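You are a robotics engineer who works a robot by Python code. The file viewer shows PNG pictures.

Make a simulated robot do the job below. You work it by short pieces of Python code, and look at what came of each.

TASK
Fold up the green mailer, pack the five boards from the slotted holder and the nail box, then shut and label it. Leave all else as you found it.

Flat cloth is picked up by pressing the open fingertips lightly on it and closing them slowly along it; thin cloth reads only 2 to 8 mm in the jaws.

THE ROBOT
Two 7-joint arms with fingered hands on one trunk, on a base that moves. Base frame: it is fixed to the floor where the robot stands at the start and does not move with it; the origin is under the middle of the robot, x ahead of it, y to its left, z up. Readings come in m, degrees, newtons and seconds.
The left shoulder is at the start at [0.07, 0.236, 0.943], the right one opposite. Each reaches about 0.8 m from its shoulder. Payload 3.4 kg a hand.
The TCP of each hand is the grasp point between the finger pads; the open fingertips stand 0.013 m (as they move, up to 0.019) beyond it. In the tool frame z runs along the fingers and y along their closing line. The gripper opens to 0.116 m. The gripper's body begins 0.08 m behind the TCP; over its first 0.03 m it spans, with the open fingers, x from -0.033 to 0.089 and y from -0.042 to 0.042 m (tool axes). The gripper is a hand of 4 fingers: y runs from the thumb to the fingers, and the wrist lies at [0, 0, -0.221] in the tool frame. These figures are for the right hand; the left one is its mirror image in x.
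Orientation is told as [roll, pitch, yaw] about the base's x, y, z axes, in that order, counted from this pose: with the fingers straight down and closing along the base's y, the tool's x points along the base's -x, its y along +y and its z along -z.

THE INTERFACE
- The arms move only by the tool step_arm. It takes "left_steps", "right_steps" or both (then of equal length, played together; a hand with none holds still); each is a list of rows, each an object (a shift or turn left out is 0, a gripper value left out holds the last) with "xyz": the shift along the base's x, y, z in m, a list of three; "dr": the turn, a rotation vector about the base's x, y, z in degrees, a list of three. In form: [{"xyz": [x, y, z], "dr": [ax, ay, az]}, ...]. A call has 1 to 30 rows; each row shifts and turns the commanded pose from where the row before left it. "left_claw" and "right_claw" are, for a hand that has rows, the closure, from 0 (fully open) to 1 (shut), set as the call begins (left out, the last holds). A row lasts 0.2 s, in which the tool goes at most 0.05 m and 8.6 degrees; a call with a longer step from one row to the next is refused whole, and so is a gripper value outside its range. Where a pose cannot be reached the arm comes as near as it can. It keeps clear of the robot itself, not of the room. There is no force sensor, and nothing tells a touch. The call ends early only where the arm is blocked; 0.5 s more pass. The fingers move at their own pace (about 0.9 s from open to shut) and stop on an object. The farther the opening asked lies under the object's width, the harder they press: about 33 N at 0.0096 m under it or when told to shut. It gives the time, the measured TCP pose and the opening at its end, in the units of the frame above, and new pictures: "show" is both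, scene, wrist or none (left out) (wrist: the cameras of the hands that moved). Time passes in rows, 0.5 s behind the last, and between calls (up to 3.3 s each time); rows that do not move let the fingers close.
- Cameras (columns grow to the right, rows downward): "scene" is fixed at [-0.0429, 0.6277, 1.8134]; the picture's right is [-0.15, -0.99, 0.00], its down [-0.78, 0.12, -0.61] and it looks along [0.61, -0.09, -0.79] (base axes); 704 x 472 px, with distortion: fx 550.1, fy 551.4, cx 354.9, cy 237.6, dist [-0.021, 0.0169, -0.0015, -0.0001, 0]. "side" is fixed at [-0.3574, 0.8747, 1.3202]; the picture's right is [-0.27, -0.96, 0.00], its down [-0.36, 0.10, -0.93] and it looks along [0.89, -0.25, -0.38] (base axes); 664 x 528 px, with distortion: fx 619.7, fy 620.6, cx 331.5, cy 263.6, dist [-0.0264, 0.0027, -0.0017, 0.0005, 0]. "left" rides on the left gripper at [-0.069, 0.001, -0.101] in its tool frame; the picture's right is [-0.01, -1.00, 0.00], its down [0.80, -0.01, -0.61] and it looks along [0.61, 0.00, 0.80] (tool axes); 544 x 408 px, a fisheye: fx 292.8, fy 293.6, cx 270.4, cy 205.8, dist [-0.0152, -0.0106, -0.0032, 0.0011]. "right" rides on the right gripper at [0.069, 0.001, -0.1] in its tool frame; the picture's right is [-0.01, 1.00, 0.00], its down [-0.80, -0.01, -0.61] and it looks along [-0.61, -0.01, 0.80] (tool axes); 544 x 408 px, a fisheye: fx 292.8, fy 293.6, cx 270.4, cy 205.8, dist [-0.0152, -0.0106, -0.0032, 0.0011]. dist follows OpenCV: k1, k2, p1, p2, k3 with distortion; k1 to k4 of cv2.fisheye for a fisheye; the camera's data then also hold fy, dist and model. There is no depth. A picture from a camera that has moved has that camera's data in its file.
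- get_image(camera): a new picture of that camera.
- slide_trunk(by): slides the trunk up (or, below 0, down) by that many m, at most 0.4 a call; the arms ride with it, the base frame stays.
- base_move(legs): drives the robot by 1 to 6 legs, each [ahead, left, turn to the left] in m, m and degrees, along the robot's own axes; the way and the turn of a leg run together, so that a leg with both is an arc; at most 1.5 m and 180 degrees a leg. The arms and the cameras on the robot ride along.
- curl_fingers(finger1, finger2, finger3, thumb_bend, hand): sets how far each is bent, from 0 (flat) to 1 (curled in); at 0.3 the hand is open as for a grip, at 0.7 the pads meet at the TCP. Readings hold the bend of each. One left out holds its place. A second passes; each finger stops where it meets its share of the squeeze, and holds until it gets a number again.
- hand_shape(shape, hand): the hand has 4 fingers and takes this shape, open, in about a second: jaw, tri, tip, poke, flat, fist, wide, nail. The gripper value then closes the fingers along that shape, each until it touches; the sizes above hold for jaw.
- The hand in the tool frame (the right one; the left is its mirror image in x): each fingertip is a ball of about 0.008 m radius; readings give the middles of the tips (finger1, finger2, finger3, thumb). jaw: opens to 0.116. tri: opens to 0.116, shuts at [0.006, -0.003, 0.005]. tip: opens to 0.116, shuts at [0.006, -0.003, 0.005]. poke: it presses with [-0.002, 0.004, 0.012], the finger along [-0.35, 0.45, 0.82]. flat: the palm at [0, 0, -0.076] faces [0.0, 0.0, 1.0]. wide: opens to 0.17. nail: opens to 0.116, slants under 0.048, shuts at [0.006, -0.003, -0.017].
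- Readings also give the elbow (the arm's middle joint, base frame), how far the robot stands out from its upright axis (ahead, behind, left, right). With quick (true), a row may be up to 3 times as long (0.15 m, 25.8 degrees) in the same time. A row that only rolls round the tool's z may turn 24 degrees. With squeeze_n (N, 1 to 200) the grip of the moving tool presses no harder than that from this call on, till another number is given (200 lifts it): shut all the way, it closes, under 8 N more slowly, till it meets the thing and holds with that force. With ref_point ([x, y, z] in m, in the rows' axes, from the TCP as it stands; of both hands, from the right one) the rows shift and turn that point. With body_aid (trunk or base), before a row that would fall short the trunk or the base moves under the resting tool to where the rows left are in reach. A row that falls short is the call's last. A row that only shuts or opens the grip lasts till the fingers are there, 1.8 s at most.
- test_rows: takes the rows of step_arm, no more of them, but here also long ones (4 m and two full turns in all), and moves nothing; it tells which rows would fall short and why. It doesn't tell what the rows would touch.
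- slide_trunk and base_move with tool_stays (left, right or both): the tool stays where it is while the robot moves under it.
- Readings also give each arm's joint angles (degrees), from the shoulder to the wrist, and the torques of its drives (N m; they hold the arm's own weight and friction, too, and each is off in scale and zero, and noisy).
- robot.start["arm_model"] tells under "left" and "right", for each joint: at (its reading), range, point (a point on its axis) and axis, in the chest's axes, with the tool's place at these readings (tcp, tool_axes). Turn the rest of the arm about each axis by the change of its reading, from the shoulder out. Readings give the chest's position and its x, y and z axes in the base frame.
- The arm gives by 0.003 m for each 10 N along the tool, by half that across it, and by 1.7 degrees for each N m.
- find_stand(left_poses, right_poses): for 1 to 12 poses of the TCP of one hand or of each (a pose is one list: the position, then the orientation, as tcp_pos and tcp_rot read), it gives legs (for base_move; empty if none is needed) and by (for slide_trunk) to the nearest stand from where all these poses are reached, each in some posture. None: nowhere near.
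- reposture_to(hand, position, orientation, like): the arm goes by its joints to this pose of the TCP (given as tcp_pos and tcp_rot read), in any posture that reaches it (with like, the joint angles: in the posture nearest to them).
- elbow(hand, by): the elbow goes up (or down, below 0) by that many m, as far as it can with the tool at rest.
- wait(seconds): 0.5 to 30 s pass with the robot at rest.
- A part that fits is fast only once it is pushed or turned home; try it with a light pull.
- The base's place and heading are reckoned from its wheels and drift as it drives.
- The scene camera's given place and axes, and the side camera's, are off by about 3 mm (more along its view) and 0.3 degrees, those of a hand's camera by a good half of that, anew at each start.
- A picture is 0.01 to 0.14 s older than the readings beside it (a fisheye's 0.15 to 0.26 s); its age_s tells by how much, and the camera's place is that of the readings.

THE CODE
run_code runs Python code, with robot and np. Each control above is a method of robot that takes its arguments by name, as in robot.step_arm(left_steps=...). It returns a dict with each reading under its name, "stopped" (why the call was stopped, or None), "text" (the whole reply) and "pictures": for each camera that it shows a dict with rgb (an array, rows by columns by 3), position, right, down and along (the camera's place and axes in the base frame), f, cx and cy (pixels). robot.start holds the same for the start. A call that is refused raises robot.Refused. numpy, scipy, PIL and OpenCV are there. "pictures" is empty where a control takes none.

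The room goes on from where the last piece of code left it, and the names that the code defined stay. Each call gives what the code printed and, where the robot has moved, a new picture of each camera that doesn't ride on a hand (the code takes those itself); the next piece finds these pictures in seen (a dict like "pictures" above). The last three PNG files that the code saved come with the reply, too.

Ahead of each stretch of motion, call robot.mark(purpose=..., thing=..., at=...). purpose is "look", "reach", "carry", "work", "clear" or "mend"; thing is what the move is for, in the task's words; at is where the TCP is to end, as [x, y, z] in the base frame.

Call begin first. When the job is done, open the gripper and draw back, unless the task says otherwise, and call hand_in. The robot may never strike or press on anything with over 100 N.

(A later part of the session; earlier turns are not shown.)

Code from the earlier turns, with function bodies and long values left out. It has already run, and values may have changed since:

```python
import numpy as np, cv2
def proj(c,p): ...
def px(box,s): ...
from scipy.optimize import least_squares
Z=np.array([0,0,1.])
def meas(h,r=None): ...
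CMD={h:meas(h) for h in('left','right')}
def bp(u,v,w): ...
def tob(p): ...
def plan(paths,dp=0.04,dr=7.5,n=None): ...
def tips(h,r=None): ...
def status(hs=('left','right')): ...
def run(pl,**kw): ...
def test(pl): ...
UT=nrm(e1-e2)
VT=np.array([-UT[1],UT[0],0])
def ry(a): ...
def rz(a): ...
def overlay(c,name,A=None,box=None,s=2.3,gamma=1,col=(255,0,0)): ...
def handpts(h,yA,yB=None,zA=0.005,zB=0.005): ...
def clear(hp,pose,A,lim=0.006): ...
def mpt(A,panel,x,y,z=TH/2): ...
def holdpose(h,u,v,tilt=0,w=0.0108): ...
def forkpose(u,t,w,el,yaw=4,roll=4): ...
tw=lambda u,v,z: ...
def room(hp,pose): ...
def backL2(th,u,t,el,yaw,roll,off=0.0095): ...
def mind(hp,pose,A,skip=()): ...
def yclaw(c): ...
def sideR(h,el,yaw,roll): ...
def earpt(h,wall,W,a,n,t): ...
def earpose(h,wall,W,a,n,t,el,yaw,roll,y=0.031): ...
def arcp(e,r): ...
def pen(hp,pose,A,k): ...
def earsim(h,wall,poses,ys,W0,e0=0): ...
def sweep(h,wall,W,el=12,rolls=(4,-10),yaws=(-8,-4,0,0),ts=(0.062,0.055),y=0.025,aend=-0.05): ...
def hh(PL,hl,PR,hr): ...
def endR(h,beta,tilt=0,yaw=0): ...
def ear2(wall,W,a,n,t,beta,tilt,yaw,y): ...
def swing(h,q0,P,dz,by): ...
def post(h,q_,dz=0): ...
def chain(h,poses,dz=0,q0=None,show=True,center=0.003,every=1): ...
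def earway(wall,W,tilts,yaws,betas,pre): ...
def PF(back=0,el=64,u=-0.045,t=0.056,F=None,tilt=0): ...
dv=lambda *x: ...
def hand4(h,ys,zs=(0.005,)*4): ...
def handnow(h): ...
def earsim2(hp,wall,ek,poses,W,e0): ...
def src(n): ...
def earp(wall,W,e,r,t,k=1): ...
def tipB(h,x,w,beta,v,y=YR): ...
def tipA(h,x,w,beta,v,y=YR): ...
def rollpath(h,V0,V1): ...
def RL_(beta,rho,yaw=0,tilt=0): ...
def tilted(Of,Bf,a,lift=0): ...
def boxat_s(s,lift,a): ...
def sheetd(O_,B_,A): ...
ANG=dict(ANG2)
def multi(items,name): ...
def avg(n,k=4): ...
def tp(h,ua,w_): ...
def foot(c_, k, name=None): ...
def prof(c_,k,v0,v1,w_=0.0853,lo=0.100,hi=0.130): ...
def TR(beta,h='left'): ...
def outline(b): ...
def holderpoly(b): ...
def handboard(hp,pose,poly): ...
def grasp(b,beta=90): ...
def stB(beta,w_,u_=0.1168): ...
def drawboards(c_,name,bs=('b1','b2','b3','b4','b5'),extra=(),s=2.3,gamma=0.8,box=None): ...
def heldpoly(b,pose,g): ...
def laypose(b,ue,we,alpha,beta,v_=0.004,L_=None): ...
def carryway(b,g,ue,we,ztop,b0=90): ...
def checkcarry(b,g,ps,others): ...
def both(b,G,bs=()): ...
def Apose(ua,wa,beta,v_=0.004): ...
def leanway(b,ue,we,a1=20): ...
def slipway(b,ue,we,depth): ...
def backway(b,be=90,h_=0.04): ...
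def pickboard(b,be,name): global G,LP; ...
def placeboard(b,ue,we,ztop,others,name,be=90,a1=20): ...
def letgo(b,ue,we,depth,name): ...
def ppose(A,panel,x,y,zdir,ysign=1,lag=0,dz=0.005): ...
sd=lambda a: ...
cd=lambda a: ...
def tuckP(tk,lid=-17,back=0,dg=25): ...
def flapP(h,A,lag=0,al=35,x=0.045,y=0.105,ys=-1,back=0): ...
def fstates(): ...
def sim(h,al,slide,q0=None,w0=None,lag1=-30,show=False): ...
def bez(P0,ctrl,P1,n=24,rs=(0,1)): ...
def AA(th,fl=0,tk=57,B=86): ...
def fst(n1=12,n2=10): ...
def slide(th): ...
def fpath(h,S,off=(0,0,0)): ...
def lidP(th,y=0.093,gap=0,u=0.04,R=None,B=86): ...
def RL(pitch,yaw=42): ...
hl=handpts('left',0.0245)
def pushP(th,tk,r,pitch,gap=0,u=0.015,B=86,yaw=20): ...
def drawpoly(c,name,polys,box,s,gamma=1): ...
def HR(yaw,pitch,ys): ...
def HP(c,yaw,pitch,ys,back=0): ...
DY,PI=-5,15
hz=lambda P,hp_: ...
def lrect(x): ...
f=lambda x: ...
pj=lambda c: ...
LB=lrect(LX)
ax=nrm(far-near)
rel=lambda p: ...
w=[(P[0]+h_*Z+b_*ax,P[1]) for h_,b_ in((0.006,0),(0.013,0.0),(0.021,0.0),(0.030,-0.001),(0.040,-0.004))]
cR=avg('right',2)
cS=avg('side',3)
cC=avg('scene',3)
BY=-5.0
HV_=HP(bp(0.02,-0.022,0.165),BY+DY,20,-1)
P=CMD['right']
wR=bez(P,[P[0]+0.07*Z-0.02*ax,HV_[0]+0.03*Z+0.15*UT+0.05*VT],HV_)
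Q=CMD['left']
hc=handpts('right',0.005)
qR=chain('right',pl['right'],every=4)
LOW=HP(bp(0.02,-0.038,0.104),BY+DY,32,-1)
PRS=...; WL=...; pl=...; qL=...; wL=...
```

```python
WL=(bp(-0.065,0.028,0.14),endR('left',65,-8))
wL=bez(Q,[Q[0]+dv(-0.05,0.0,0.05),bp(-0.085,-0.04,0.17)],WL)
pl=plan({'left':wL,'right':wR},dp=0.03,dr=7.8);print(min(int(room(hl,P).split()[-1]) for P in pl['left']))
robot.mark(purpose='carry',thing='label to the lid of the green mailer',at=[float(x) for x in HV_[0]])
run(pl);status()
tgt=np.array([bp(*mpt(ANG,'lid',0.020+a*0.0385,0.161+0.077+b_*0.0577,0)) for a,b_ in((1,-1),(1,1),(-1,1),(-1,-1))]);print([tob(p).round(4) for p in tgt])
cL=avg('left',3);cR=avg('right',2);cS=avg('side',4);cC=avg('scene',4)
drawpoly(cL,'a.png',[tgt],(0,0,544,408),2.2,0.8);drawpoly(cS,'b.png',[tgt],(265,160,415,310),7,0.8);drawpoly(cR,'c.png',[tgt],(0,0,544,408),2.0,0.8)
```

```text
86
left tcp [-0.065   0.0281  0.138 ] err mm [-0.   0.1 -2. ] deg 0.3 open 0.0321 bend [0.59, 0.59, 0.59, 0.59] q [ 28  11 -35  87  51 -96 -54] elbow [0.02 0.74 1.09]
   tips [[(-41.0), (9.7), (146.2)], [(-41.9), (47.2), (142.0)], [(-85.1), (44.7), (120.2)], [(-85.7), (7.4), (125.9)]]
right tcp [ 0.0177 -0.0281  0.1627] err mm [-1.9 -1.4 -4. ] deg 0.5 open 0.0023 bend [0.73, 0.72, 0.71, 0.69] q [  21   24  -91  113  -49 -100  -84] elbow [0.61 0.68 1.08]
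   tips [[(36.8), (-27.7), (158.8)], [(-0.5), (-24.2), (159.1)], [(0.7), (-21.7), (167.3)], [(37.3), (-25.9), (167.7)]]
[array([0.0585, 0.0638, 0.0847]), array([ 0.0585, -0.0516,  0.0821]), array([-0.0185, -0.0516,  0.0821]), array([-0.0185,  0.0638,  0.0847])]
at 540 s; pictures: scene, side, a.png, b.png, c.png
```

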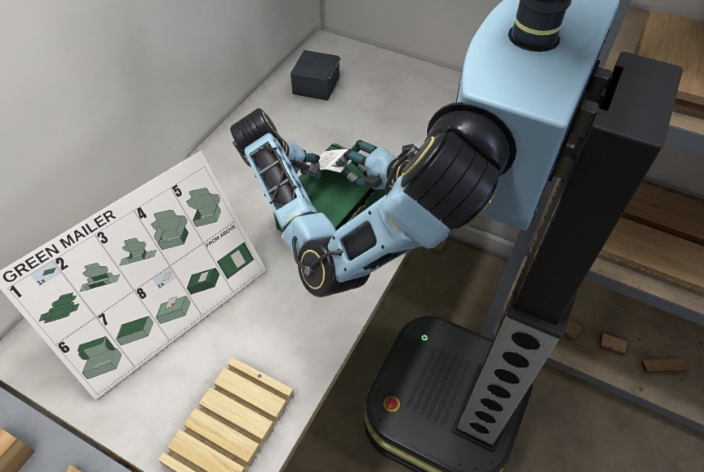

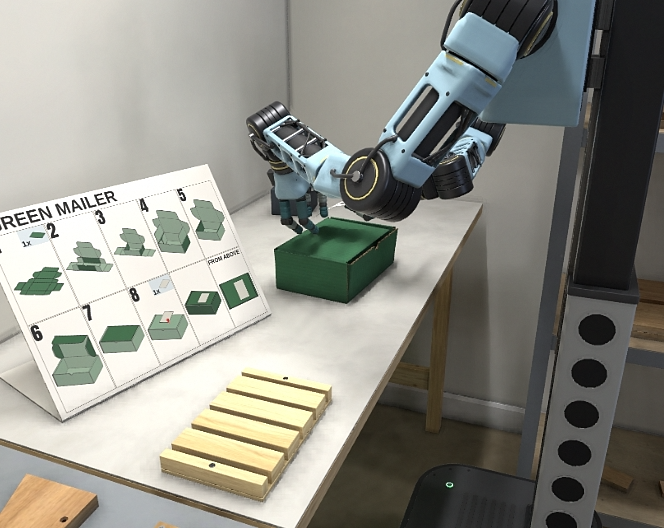

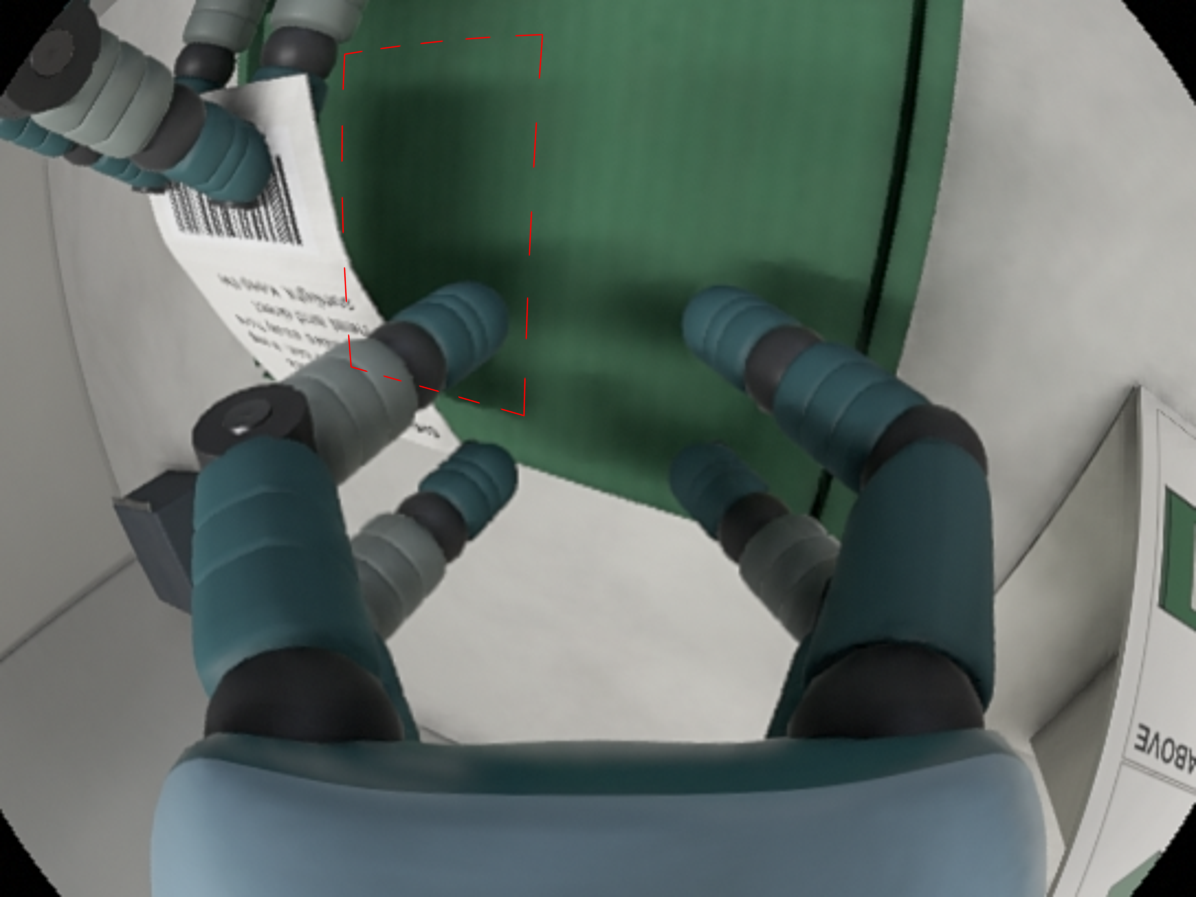

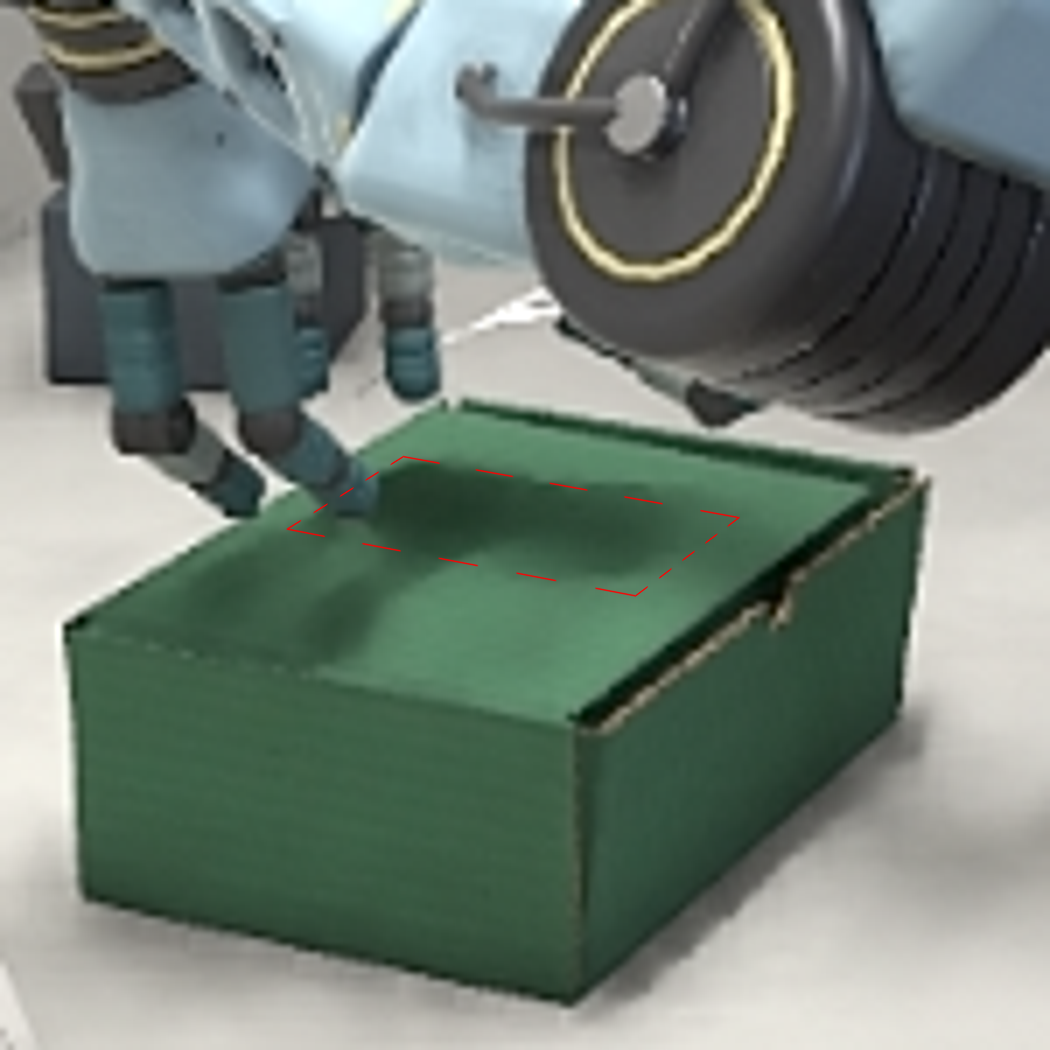

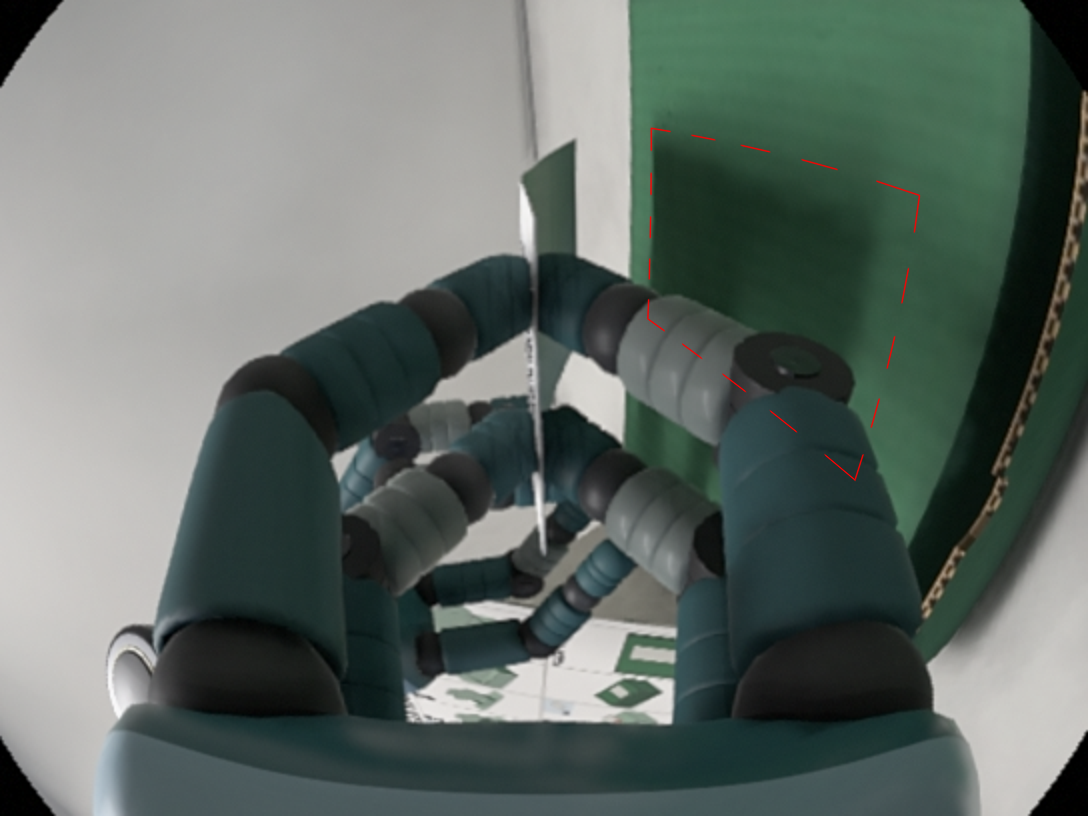

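```python
drawpoly(cC,'a.png',[],(300,130,380,195),13,0.9);drawpoly(cR,'b.png',[],(225,55,325,290),5,0.8);drawpoly(cL,'c.png',[],(50,10,250,230),5,0.9)
```

```text
at 540 s; pictures: a.png, b.png, c.png
```

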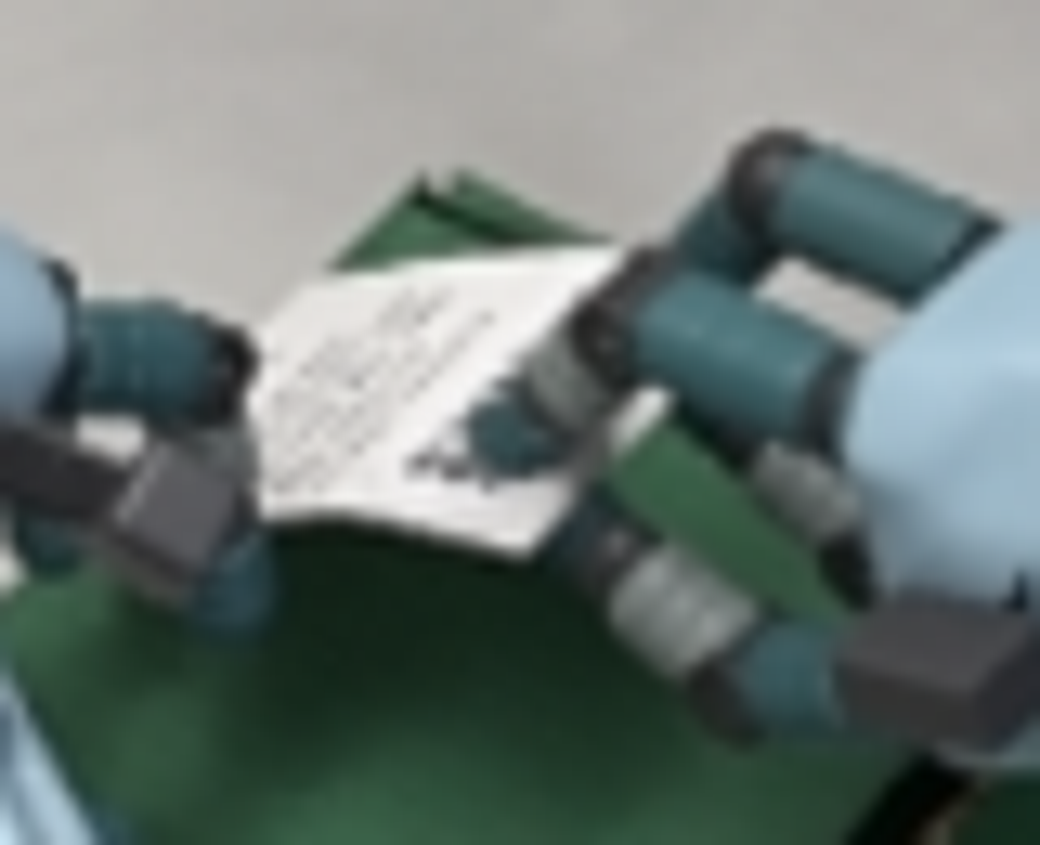

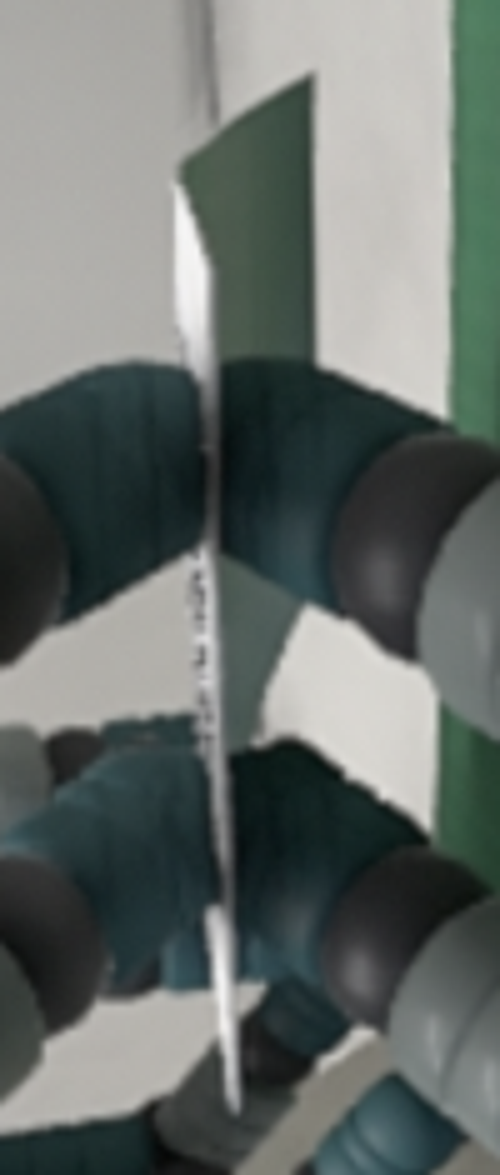

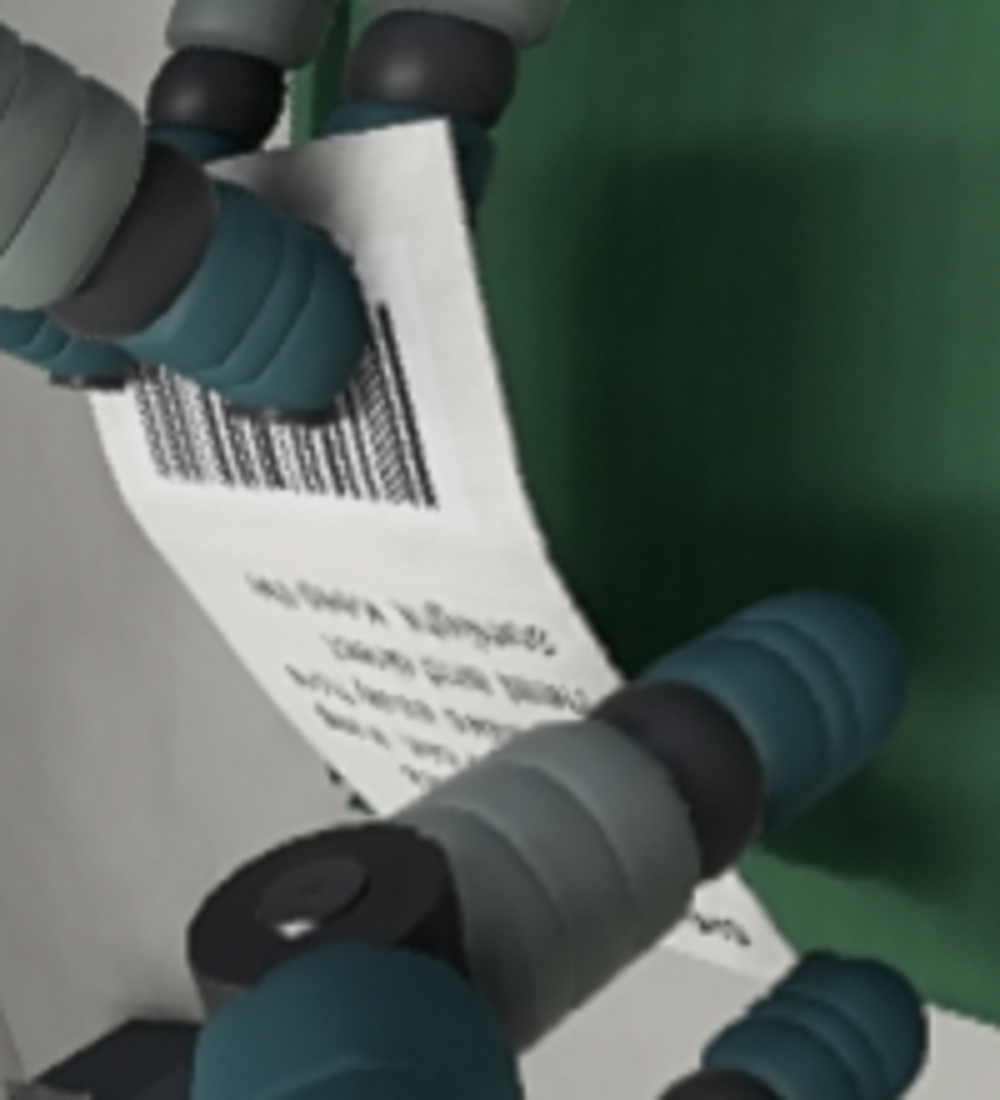

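```python
LW,LL=0.076,0.1145
def lab(x):
    """x: near edge u,v,w; yaw; roll; three slopes -> 4x2 corner points (right,left) in the base frame"""
    R=rz(x[3])@ry(x[4]);p=np.array(x[:3],float);o=[]
    for i in range(4):
        o.append([bp(*(p+R@[LW/2,0,0])),bp(*(p-R@[LW/2,0,0]))])
        if i<3:p=p+R@np.array([0,cd(x[5+i]),-sd(x[5+i])])*LL/3
    return np.array(o)
def labpoly(x): L_=lab(x);return np.vstack([L_[:,0],L_[::-1,1]])
a_=px((225,55,325,290),5);b_=px((50,10,250,230),5);c3=px((300,130,380,195),13);d_=px((265,160,415,310),7)
LO=[(cR,a_(212,268),0,0,1),(cR,a_(178,175),1,0,.4),(cR,a_(314,72),3,0,1),(cR,a_(236,1114),0,1,1),
    (cL,b_(447,119),0,1,.4),(cL,b_(530,510),1,1,.15),(cL,b_(122,490),1,0,.2),(cL,b_(812,982),3,1,.3),
    (cC,c3(531,555),0,1,1),(cC,c3(335,512),1,1,.5),(cC,c3(297,287),3,0,.7)]
fl=lambda x:np.concatenate([(proj(c,lab(x)[i,j])-np.array(uv))*wt for c,uv,i,j,wt in LO]+[[(x[7]-x[6]-5)*0.1]])
s=least_squares(fl,[0.018,-0.038,0.165,0,0,12,35,40]);XL=s.x;print(XL.round(4),fl(XL).round(1));print([[tob(p).round(4) for p in r_] for r_ in lab(XL)])
drawpoly(cL,'a.png',[labpoly(XL)],(0,0,330,260),3.3,0.8);drawpoly(cS,'b.png',[labpoly(XL)],(285,180,385,260),10,1.2);overlay(cL,'c.png',None,s=2.0,gamma=0.8)
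```

```text
[ 0.0165 -0.0391  0.1663 -1.0351  0.7859 14.8931 29.3561 34.9663] [-0.1  0.2  0.  -0.6  0.1  0.   0.4 -0.  -1.  -0.5  0.1  1.1  0.2  0.   0.5  0.7 -0.6  0.4  0.3  0.1  0.4 -0.1  0.1]
[[array([ 0.0545, -0.0398,  0.1658]), array([-0.0215, -0.0384,  0.1669])], [array([ 0.0551, -0.0029,  0.156 ]), array([-0.0209, -0.0016,  0.1571])], [array([0.0554, 0.0303, 0.1373]), array([-0.0206,  0.0317,  0.1383])], [array([0.0557, 0.0616, 0.1154]), array([-0.0203,  0.063 ,  0.1165])]]
at 540 s; pictures: a.png, b.png, c.png
```

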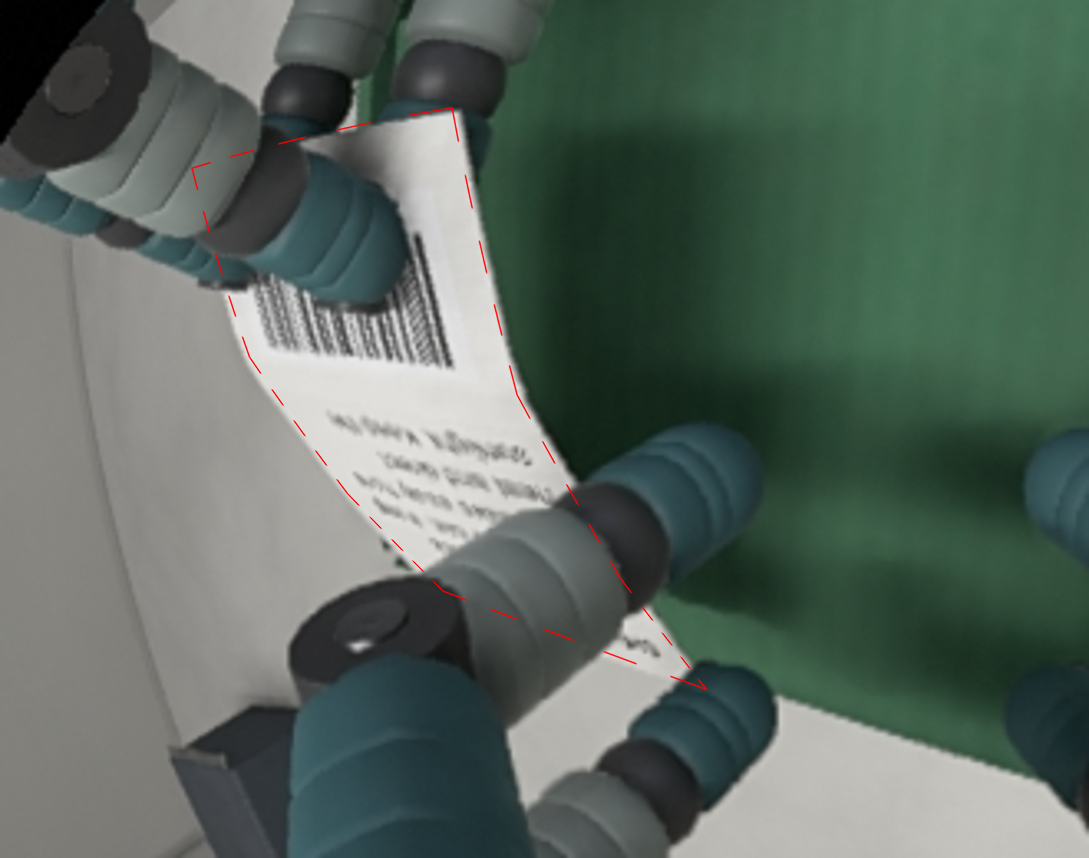

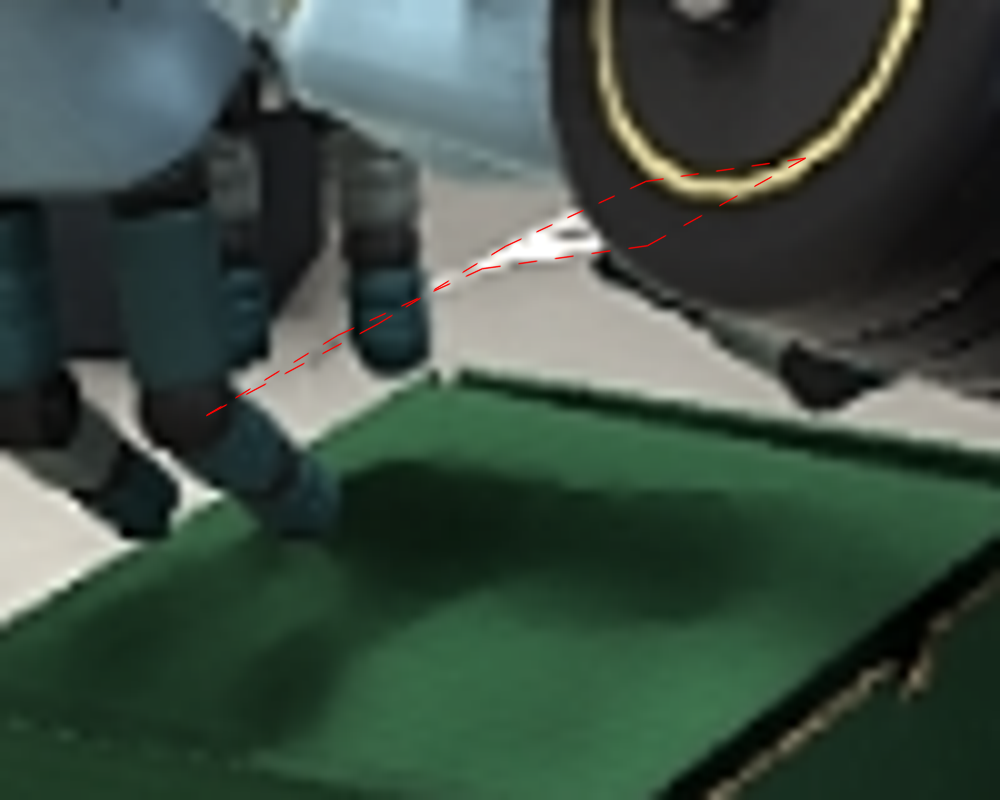

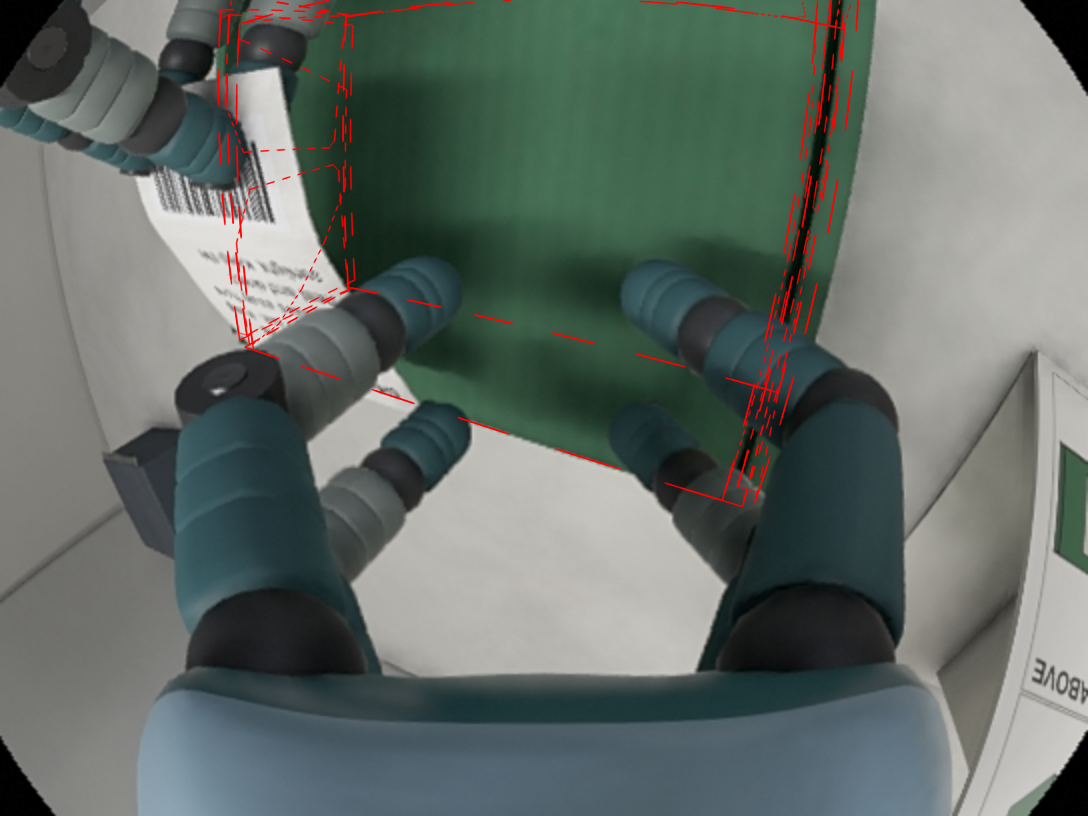

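```python
def pinch(): return np.mean(tips('right'),0)
def Rtarget(c,pitch,err): P=HP(bp(*c),BY+DY+1.0,pitch,-1);return (P[0]-dv(*err),P[1])
off=tob(pinch())-tob(meas('right')[0]+meas('right')[1][:,2]*0.005);print(off)
ER=np.array([-0.0015,-0.001,-0.003])+off
T1=Rtarget((0.0225,-0.0235,0.139),20,ER)
robot.mark(purpose='carry',thing='label onto the lid of the green mailer',at=[float(x) for x in Rtarget((0.0225,-0.032,0.107),34,ER)[0]])
m0=meas('right');run(plan({'right':[T1]},dp=0.012));status(('right',));print(tob(pinch()))
m1=meas('right');mv=lambda p:m1[0]+m1[1]@m0[1].T@(p-m0[0]);LP=np.array([mv(p) for p in labpoly(XL)]);print(np.array([tob(p) for p in LP]).round(4))
cL=avg('left',2);cR=avg('right',2);cS=avg('side',3)
drawpoly(cL,'a.png',[LP,tgt],(0,0,330,260),3.3,0.8);drawpoly(cS,'b.png',[LP,tgt],(285,180,385,260),10,1.0);drawpoly(cR,'c.png',[LP,tgt],(180,20,500,320),3.2,0.8)
```

```text
[ 0.0004 -0.0015  0.0023]
right tcp [ 0.0213 -0.0261  0.1399] err mm [-2.  -0.3 -1.6] deg 0.5 open 0.0026 bend [0.73, 0.72, 0.71, 0.69] q [ 20  25 -92 109 -49 -97 -81] elbow [0.62 0.68 1.08]
   tips [[(40.4), (-25.3), (136.0)], [(3.0), (-22.5), (136.3)], [(4.1), (-20.0), (144.4)], [(40.8), (-23.5), (144.9)]]
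[ 0.0221 -0.0228  0.1404]
[[ 0.0583 -0.0371  0.143 ]
 [ 0.0582 -0.0002  0.1332]
 [ 0.0579  0.033   0.1144]
 [ 0.0576  0.0642  0.0925]
 [-0.0184  0.0643  0.0935]
 [-0.0181  0.033   0.1155]
 [-0.0178 -0.0002  0.1342]
 [-0.0177 -0.0371  0.1441]]
at 541 s; pictures: scene, side, a.png, b.png, c.png
```

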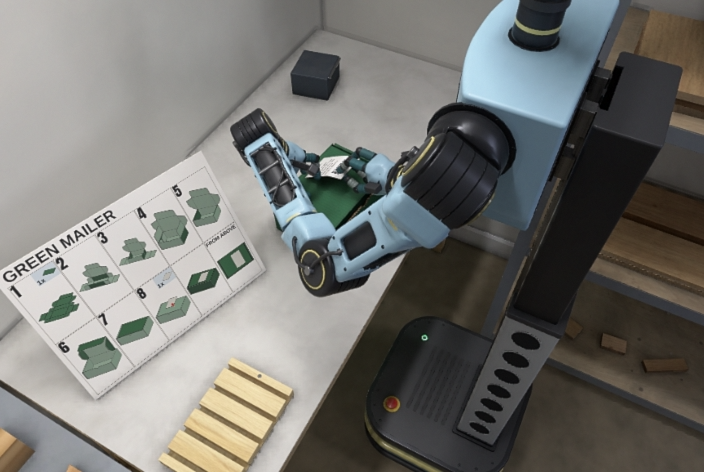

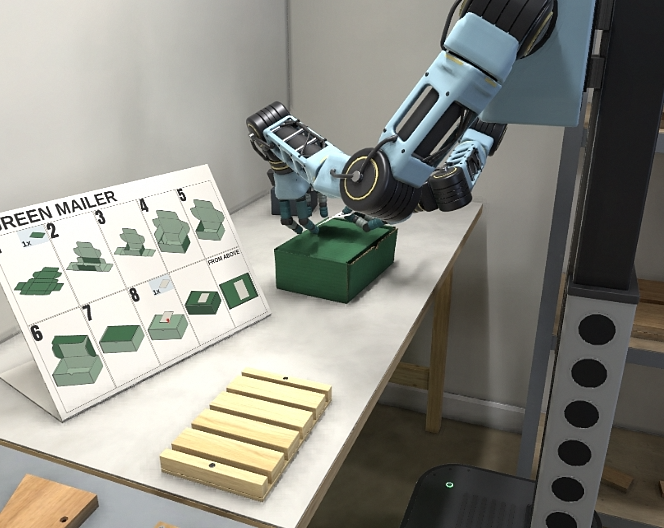

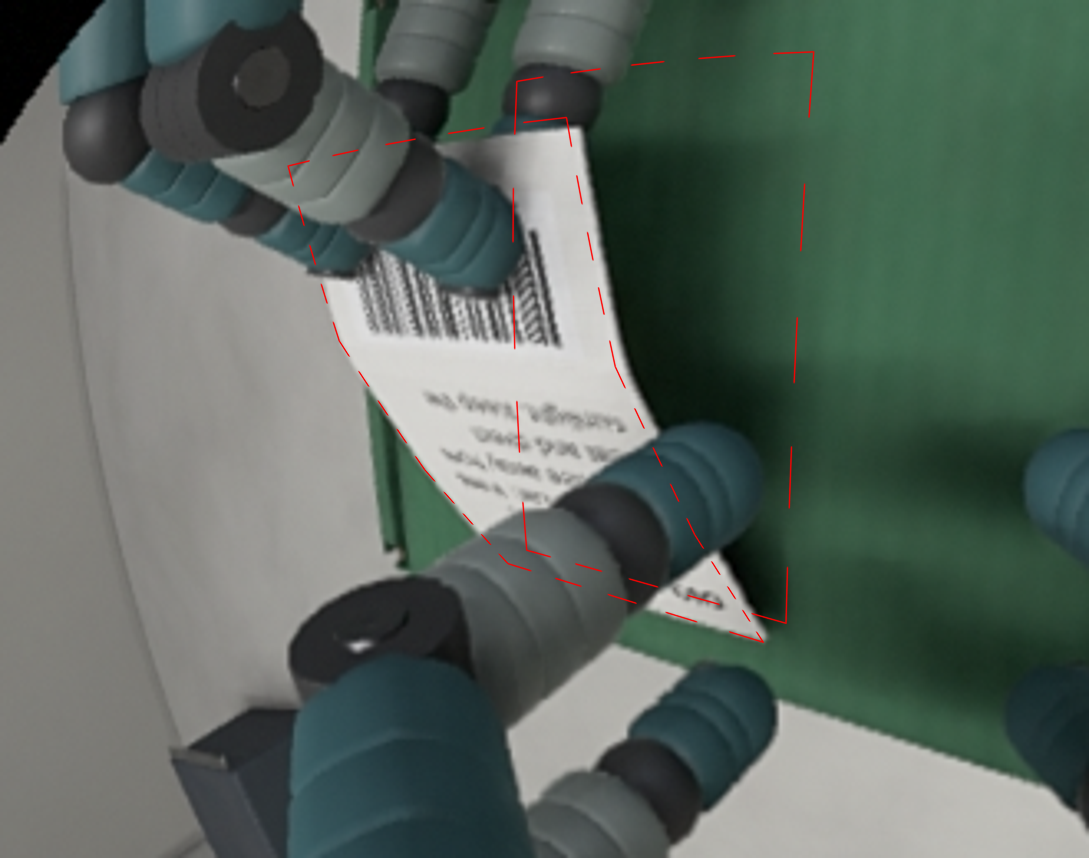

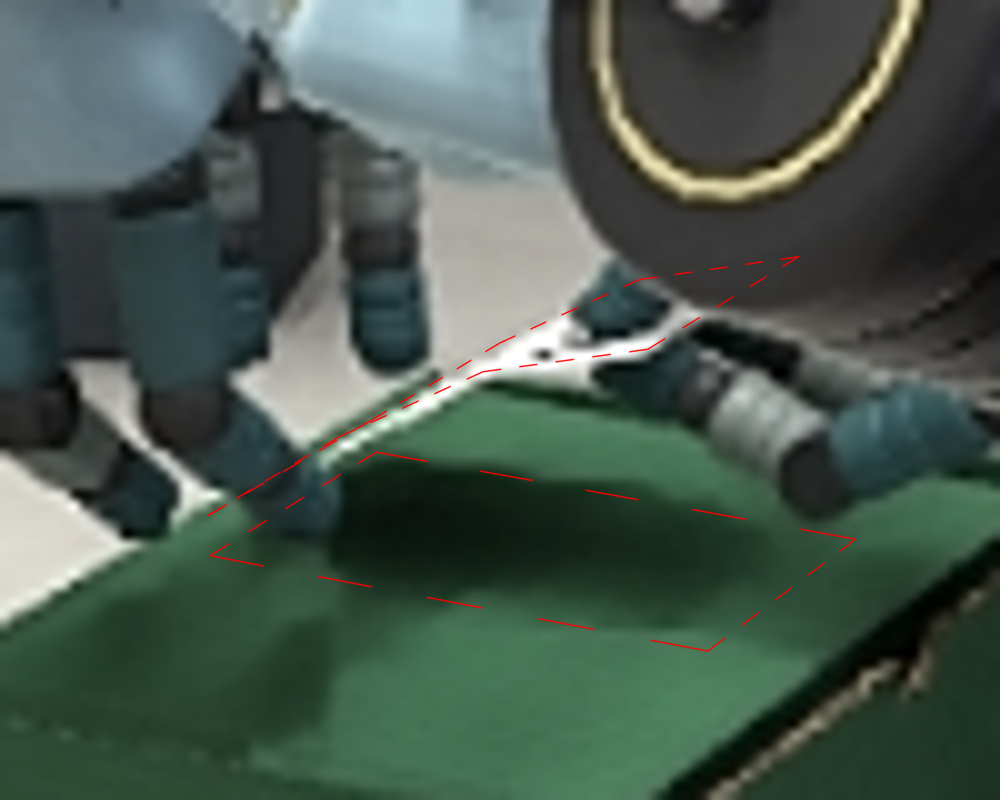

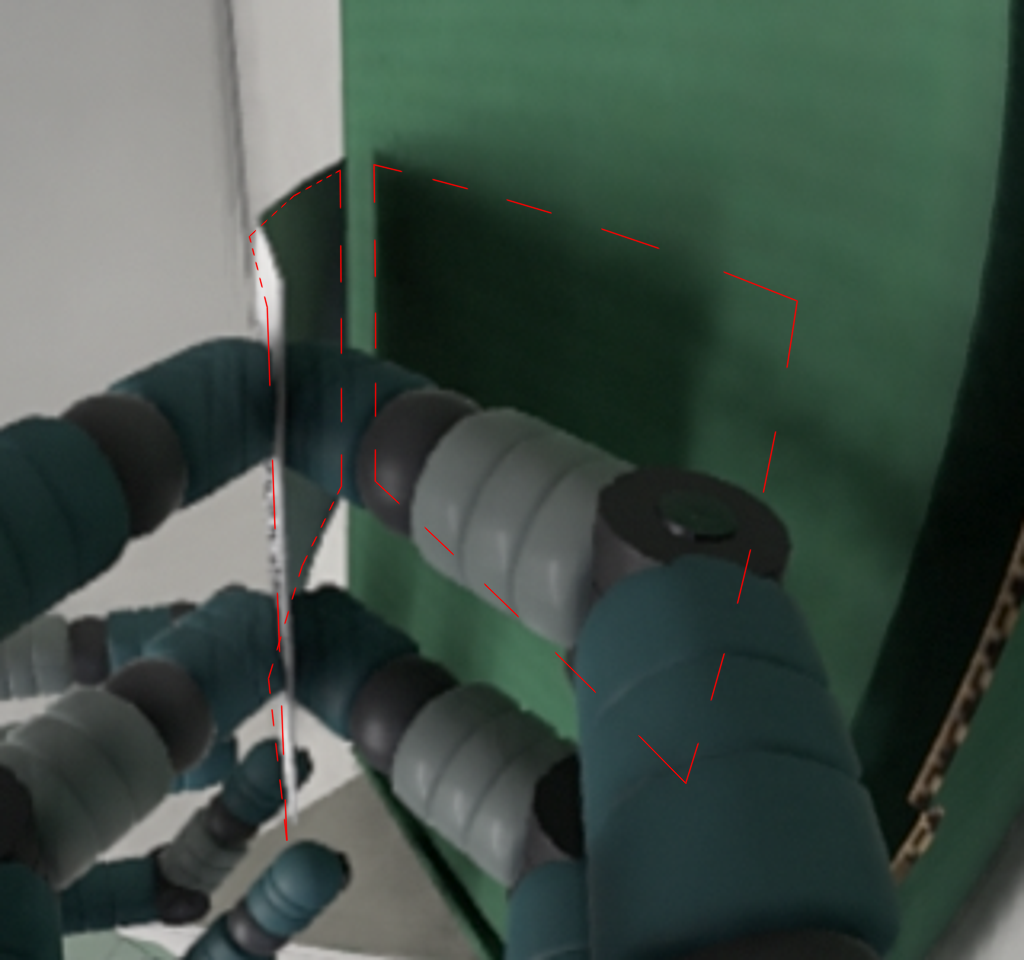

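```python
Rw=[Rtarget((0.0225,v_,w_),pi,ER) for v_,w_,pi in((-0.0245,0.132,20),(-0.0275,0.125,24),(-0.030,0.118,28),(-0.032,0.112,31.5),(-0.033,0.108,34))]
lidw=lambda v:0.0847+(v-0.0638)*0.0026/0.1154
def prs(u,v,dz,be=65,tl=-14):
    """left finger3's tip on the lid at (u,v), dz above it"""
    R=endR('left',be,tl);return (bp(u,v,lidw(v)+0.008+dz)-R@np.array([0.019,-0.0245,0.005]),R)
Lw=plan({'left':bez(CMD['left'],[prs(0.005,0.046,0.028)[0]],prs(0.018,0.046,0.006))},n=6)['left']
Lw=[CMD['left']]*2+Lw;Rw=Rw+[Rw[-1]]*3
pl={'left':Lw,'right':Rw}
print([hh(a,hl,b_,hc) for a,b_ in zip(Lw,Rw)][-3:],clear(hc,(Rw[-1][0]+dv(0,0,-0.003),Rw[-1][1]),ANG,0.02));chain('left',Lw,every=3);test(pl)
run(pl);status();print(tob(pinch()))
cL=avg('left',2);cR=avg('right',2);cS=avg('side',3)
drawpoly(cL,'a.png',[tgt],(60,0,460,330),2.7,0.8);drawpoly(cS,'b.png',[tgt],(285,180,395,265),10,1.0);drawpoly(cR,'c.png',[tgt],(180,20,500,320),3.2,0.8)
```

```text
['thtip-f3tip 25', 'thtip-f3tip 20', 'thdist-f3tip 20'] F/f1dist 4, lid/f2dist 8, tuck/f1dist 8
   [-0.047  0.029  0.14 ] [ 30   9 -38  84  51 -96 -52] 0.0 elbow [0.03 0.75 1.1 ] wrist [0.2  1.   1.14] 
   [0.007 0.03  0.134] [ 34   2 -42  75  50 -93 -50] 0.0 elbow [0.07 0.76 1.11] wrist [0.25 1.   1.13] 
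   [0.038 0.031 0.117] [ 37  -4 -44  64  50 -90 -50] 0.0 elbow [0.09 0.77 1.12] wrist [0.28 1.01 1.11] 
every row is in reach
left fingertips at the last pose, as now bent (base frame): [[0.885, 0.497, 0.927], [0.91, 0.525, 0.919], [0.874, 0.551, 0.898], [0.85, 0.524, 0.907]]
right fingertips at the last pose, as now bent (base frame): [[0.835, 0.474, 0.905], [0.809, 0.502, 0.905], [0.813, 0.505, 0.912], [0.838, 0.477, 0.913]]
left tcp [0.0384 0.0304 0.1169] err mm [ 0.3 -0.8 -0.4] deg 0.4 open 0.0321 bend [0.59, 0.59, 0.59, 0.59] q [ 36  -5 -42  64  47 -91 -51] elbow [0.1  0.77 1.12]
   tips [[(62.5), (13.0), (126.8)], [(61.4), (49.8), (118.8)], [(18.2), (44.9), (97.6)], [(17.7), (8.4), (107.1)]]
right tcp [ 0.0232 -0.0359  0.1095] err mm [-0.1 -1.2 -2. ] deg 0.6 open 0.0026 bend [0.73, 0.72, 0.71, 0.69] q [ 20  26 -88 112 -35 -94 -84] elbow [0.62 0.68 1.08]
   tips [[(42.2), (-36.2), (105.2)], [(4.8), (-33.2), (105.5)], [(6.1), (-28.8), (112.8)], [(42.9), (-30.9), (113.6)]]
[ 0.024  -0.0323  0.1093]
at 544 s; pictures: scene, side, a.png, b.png, c.png
```

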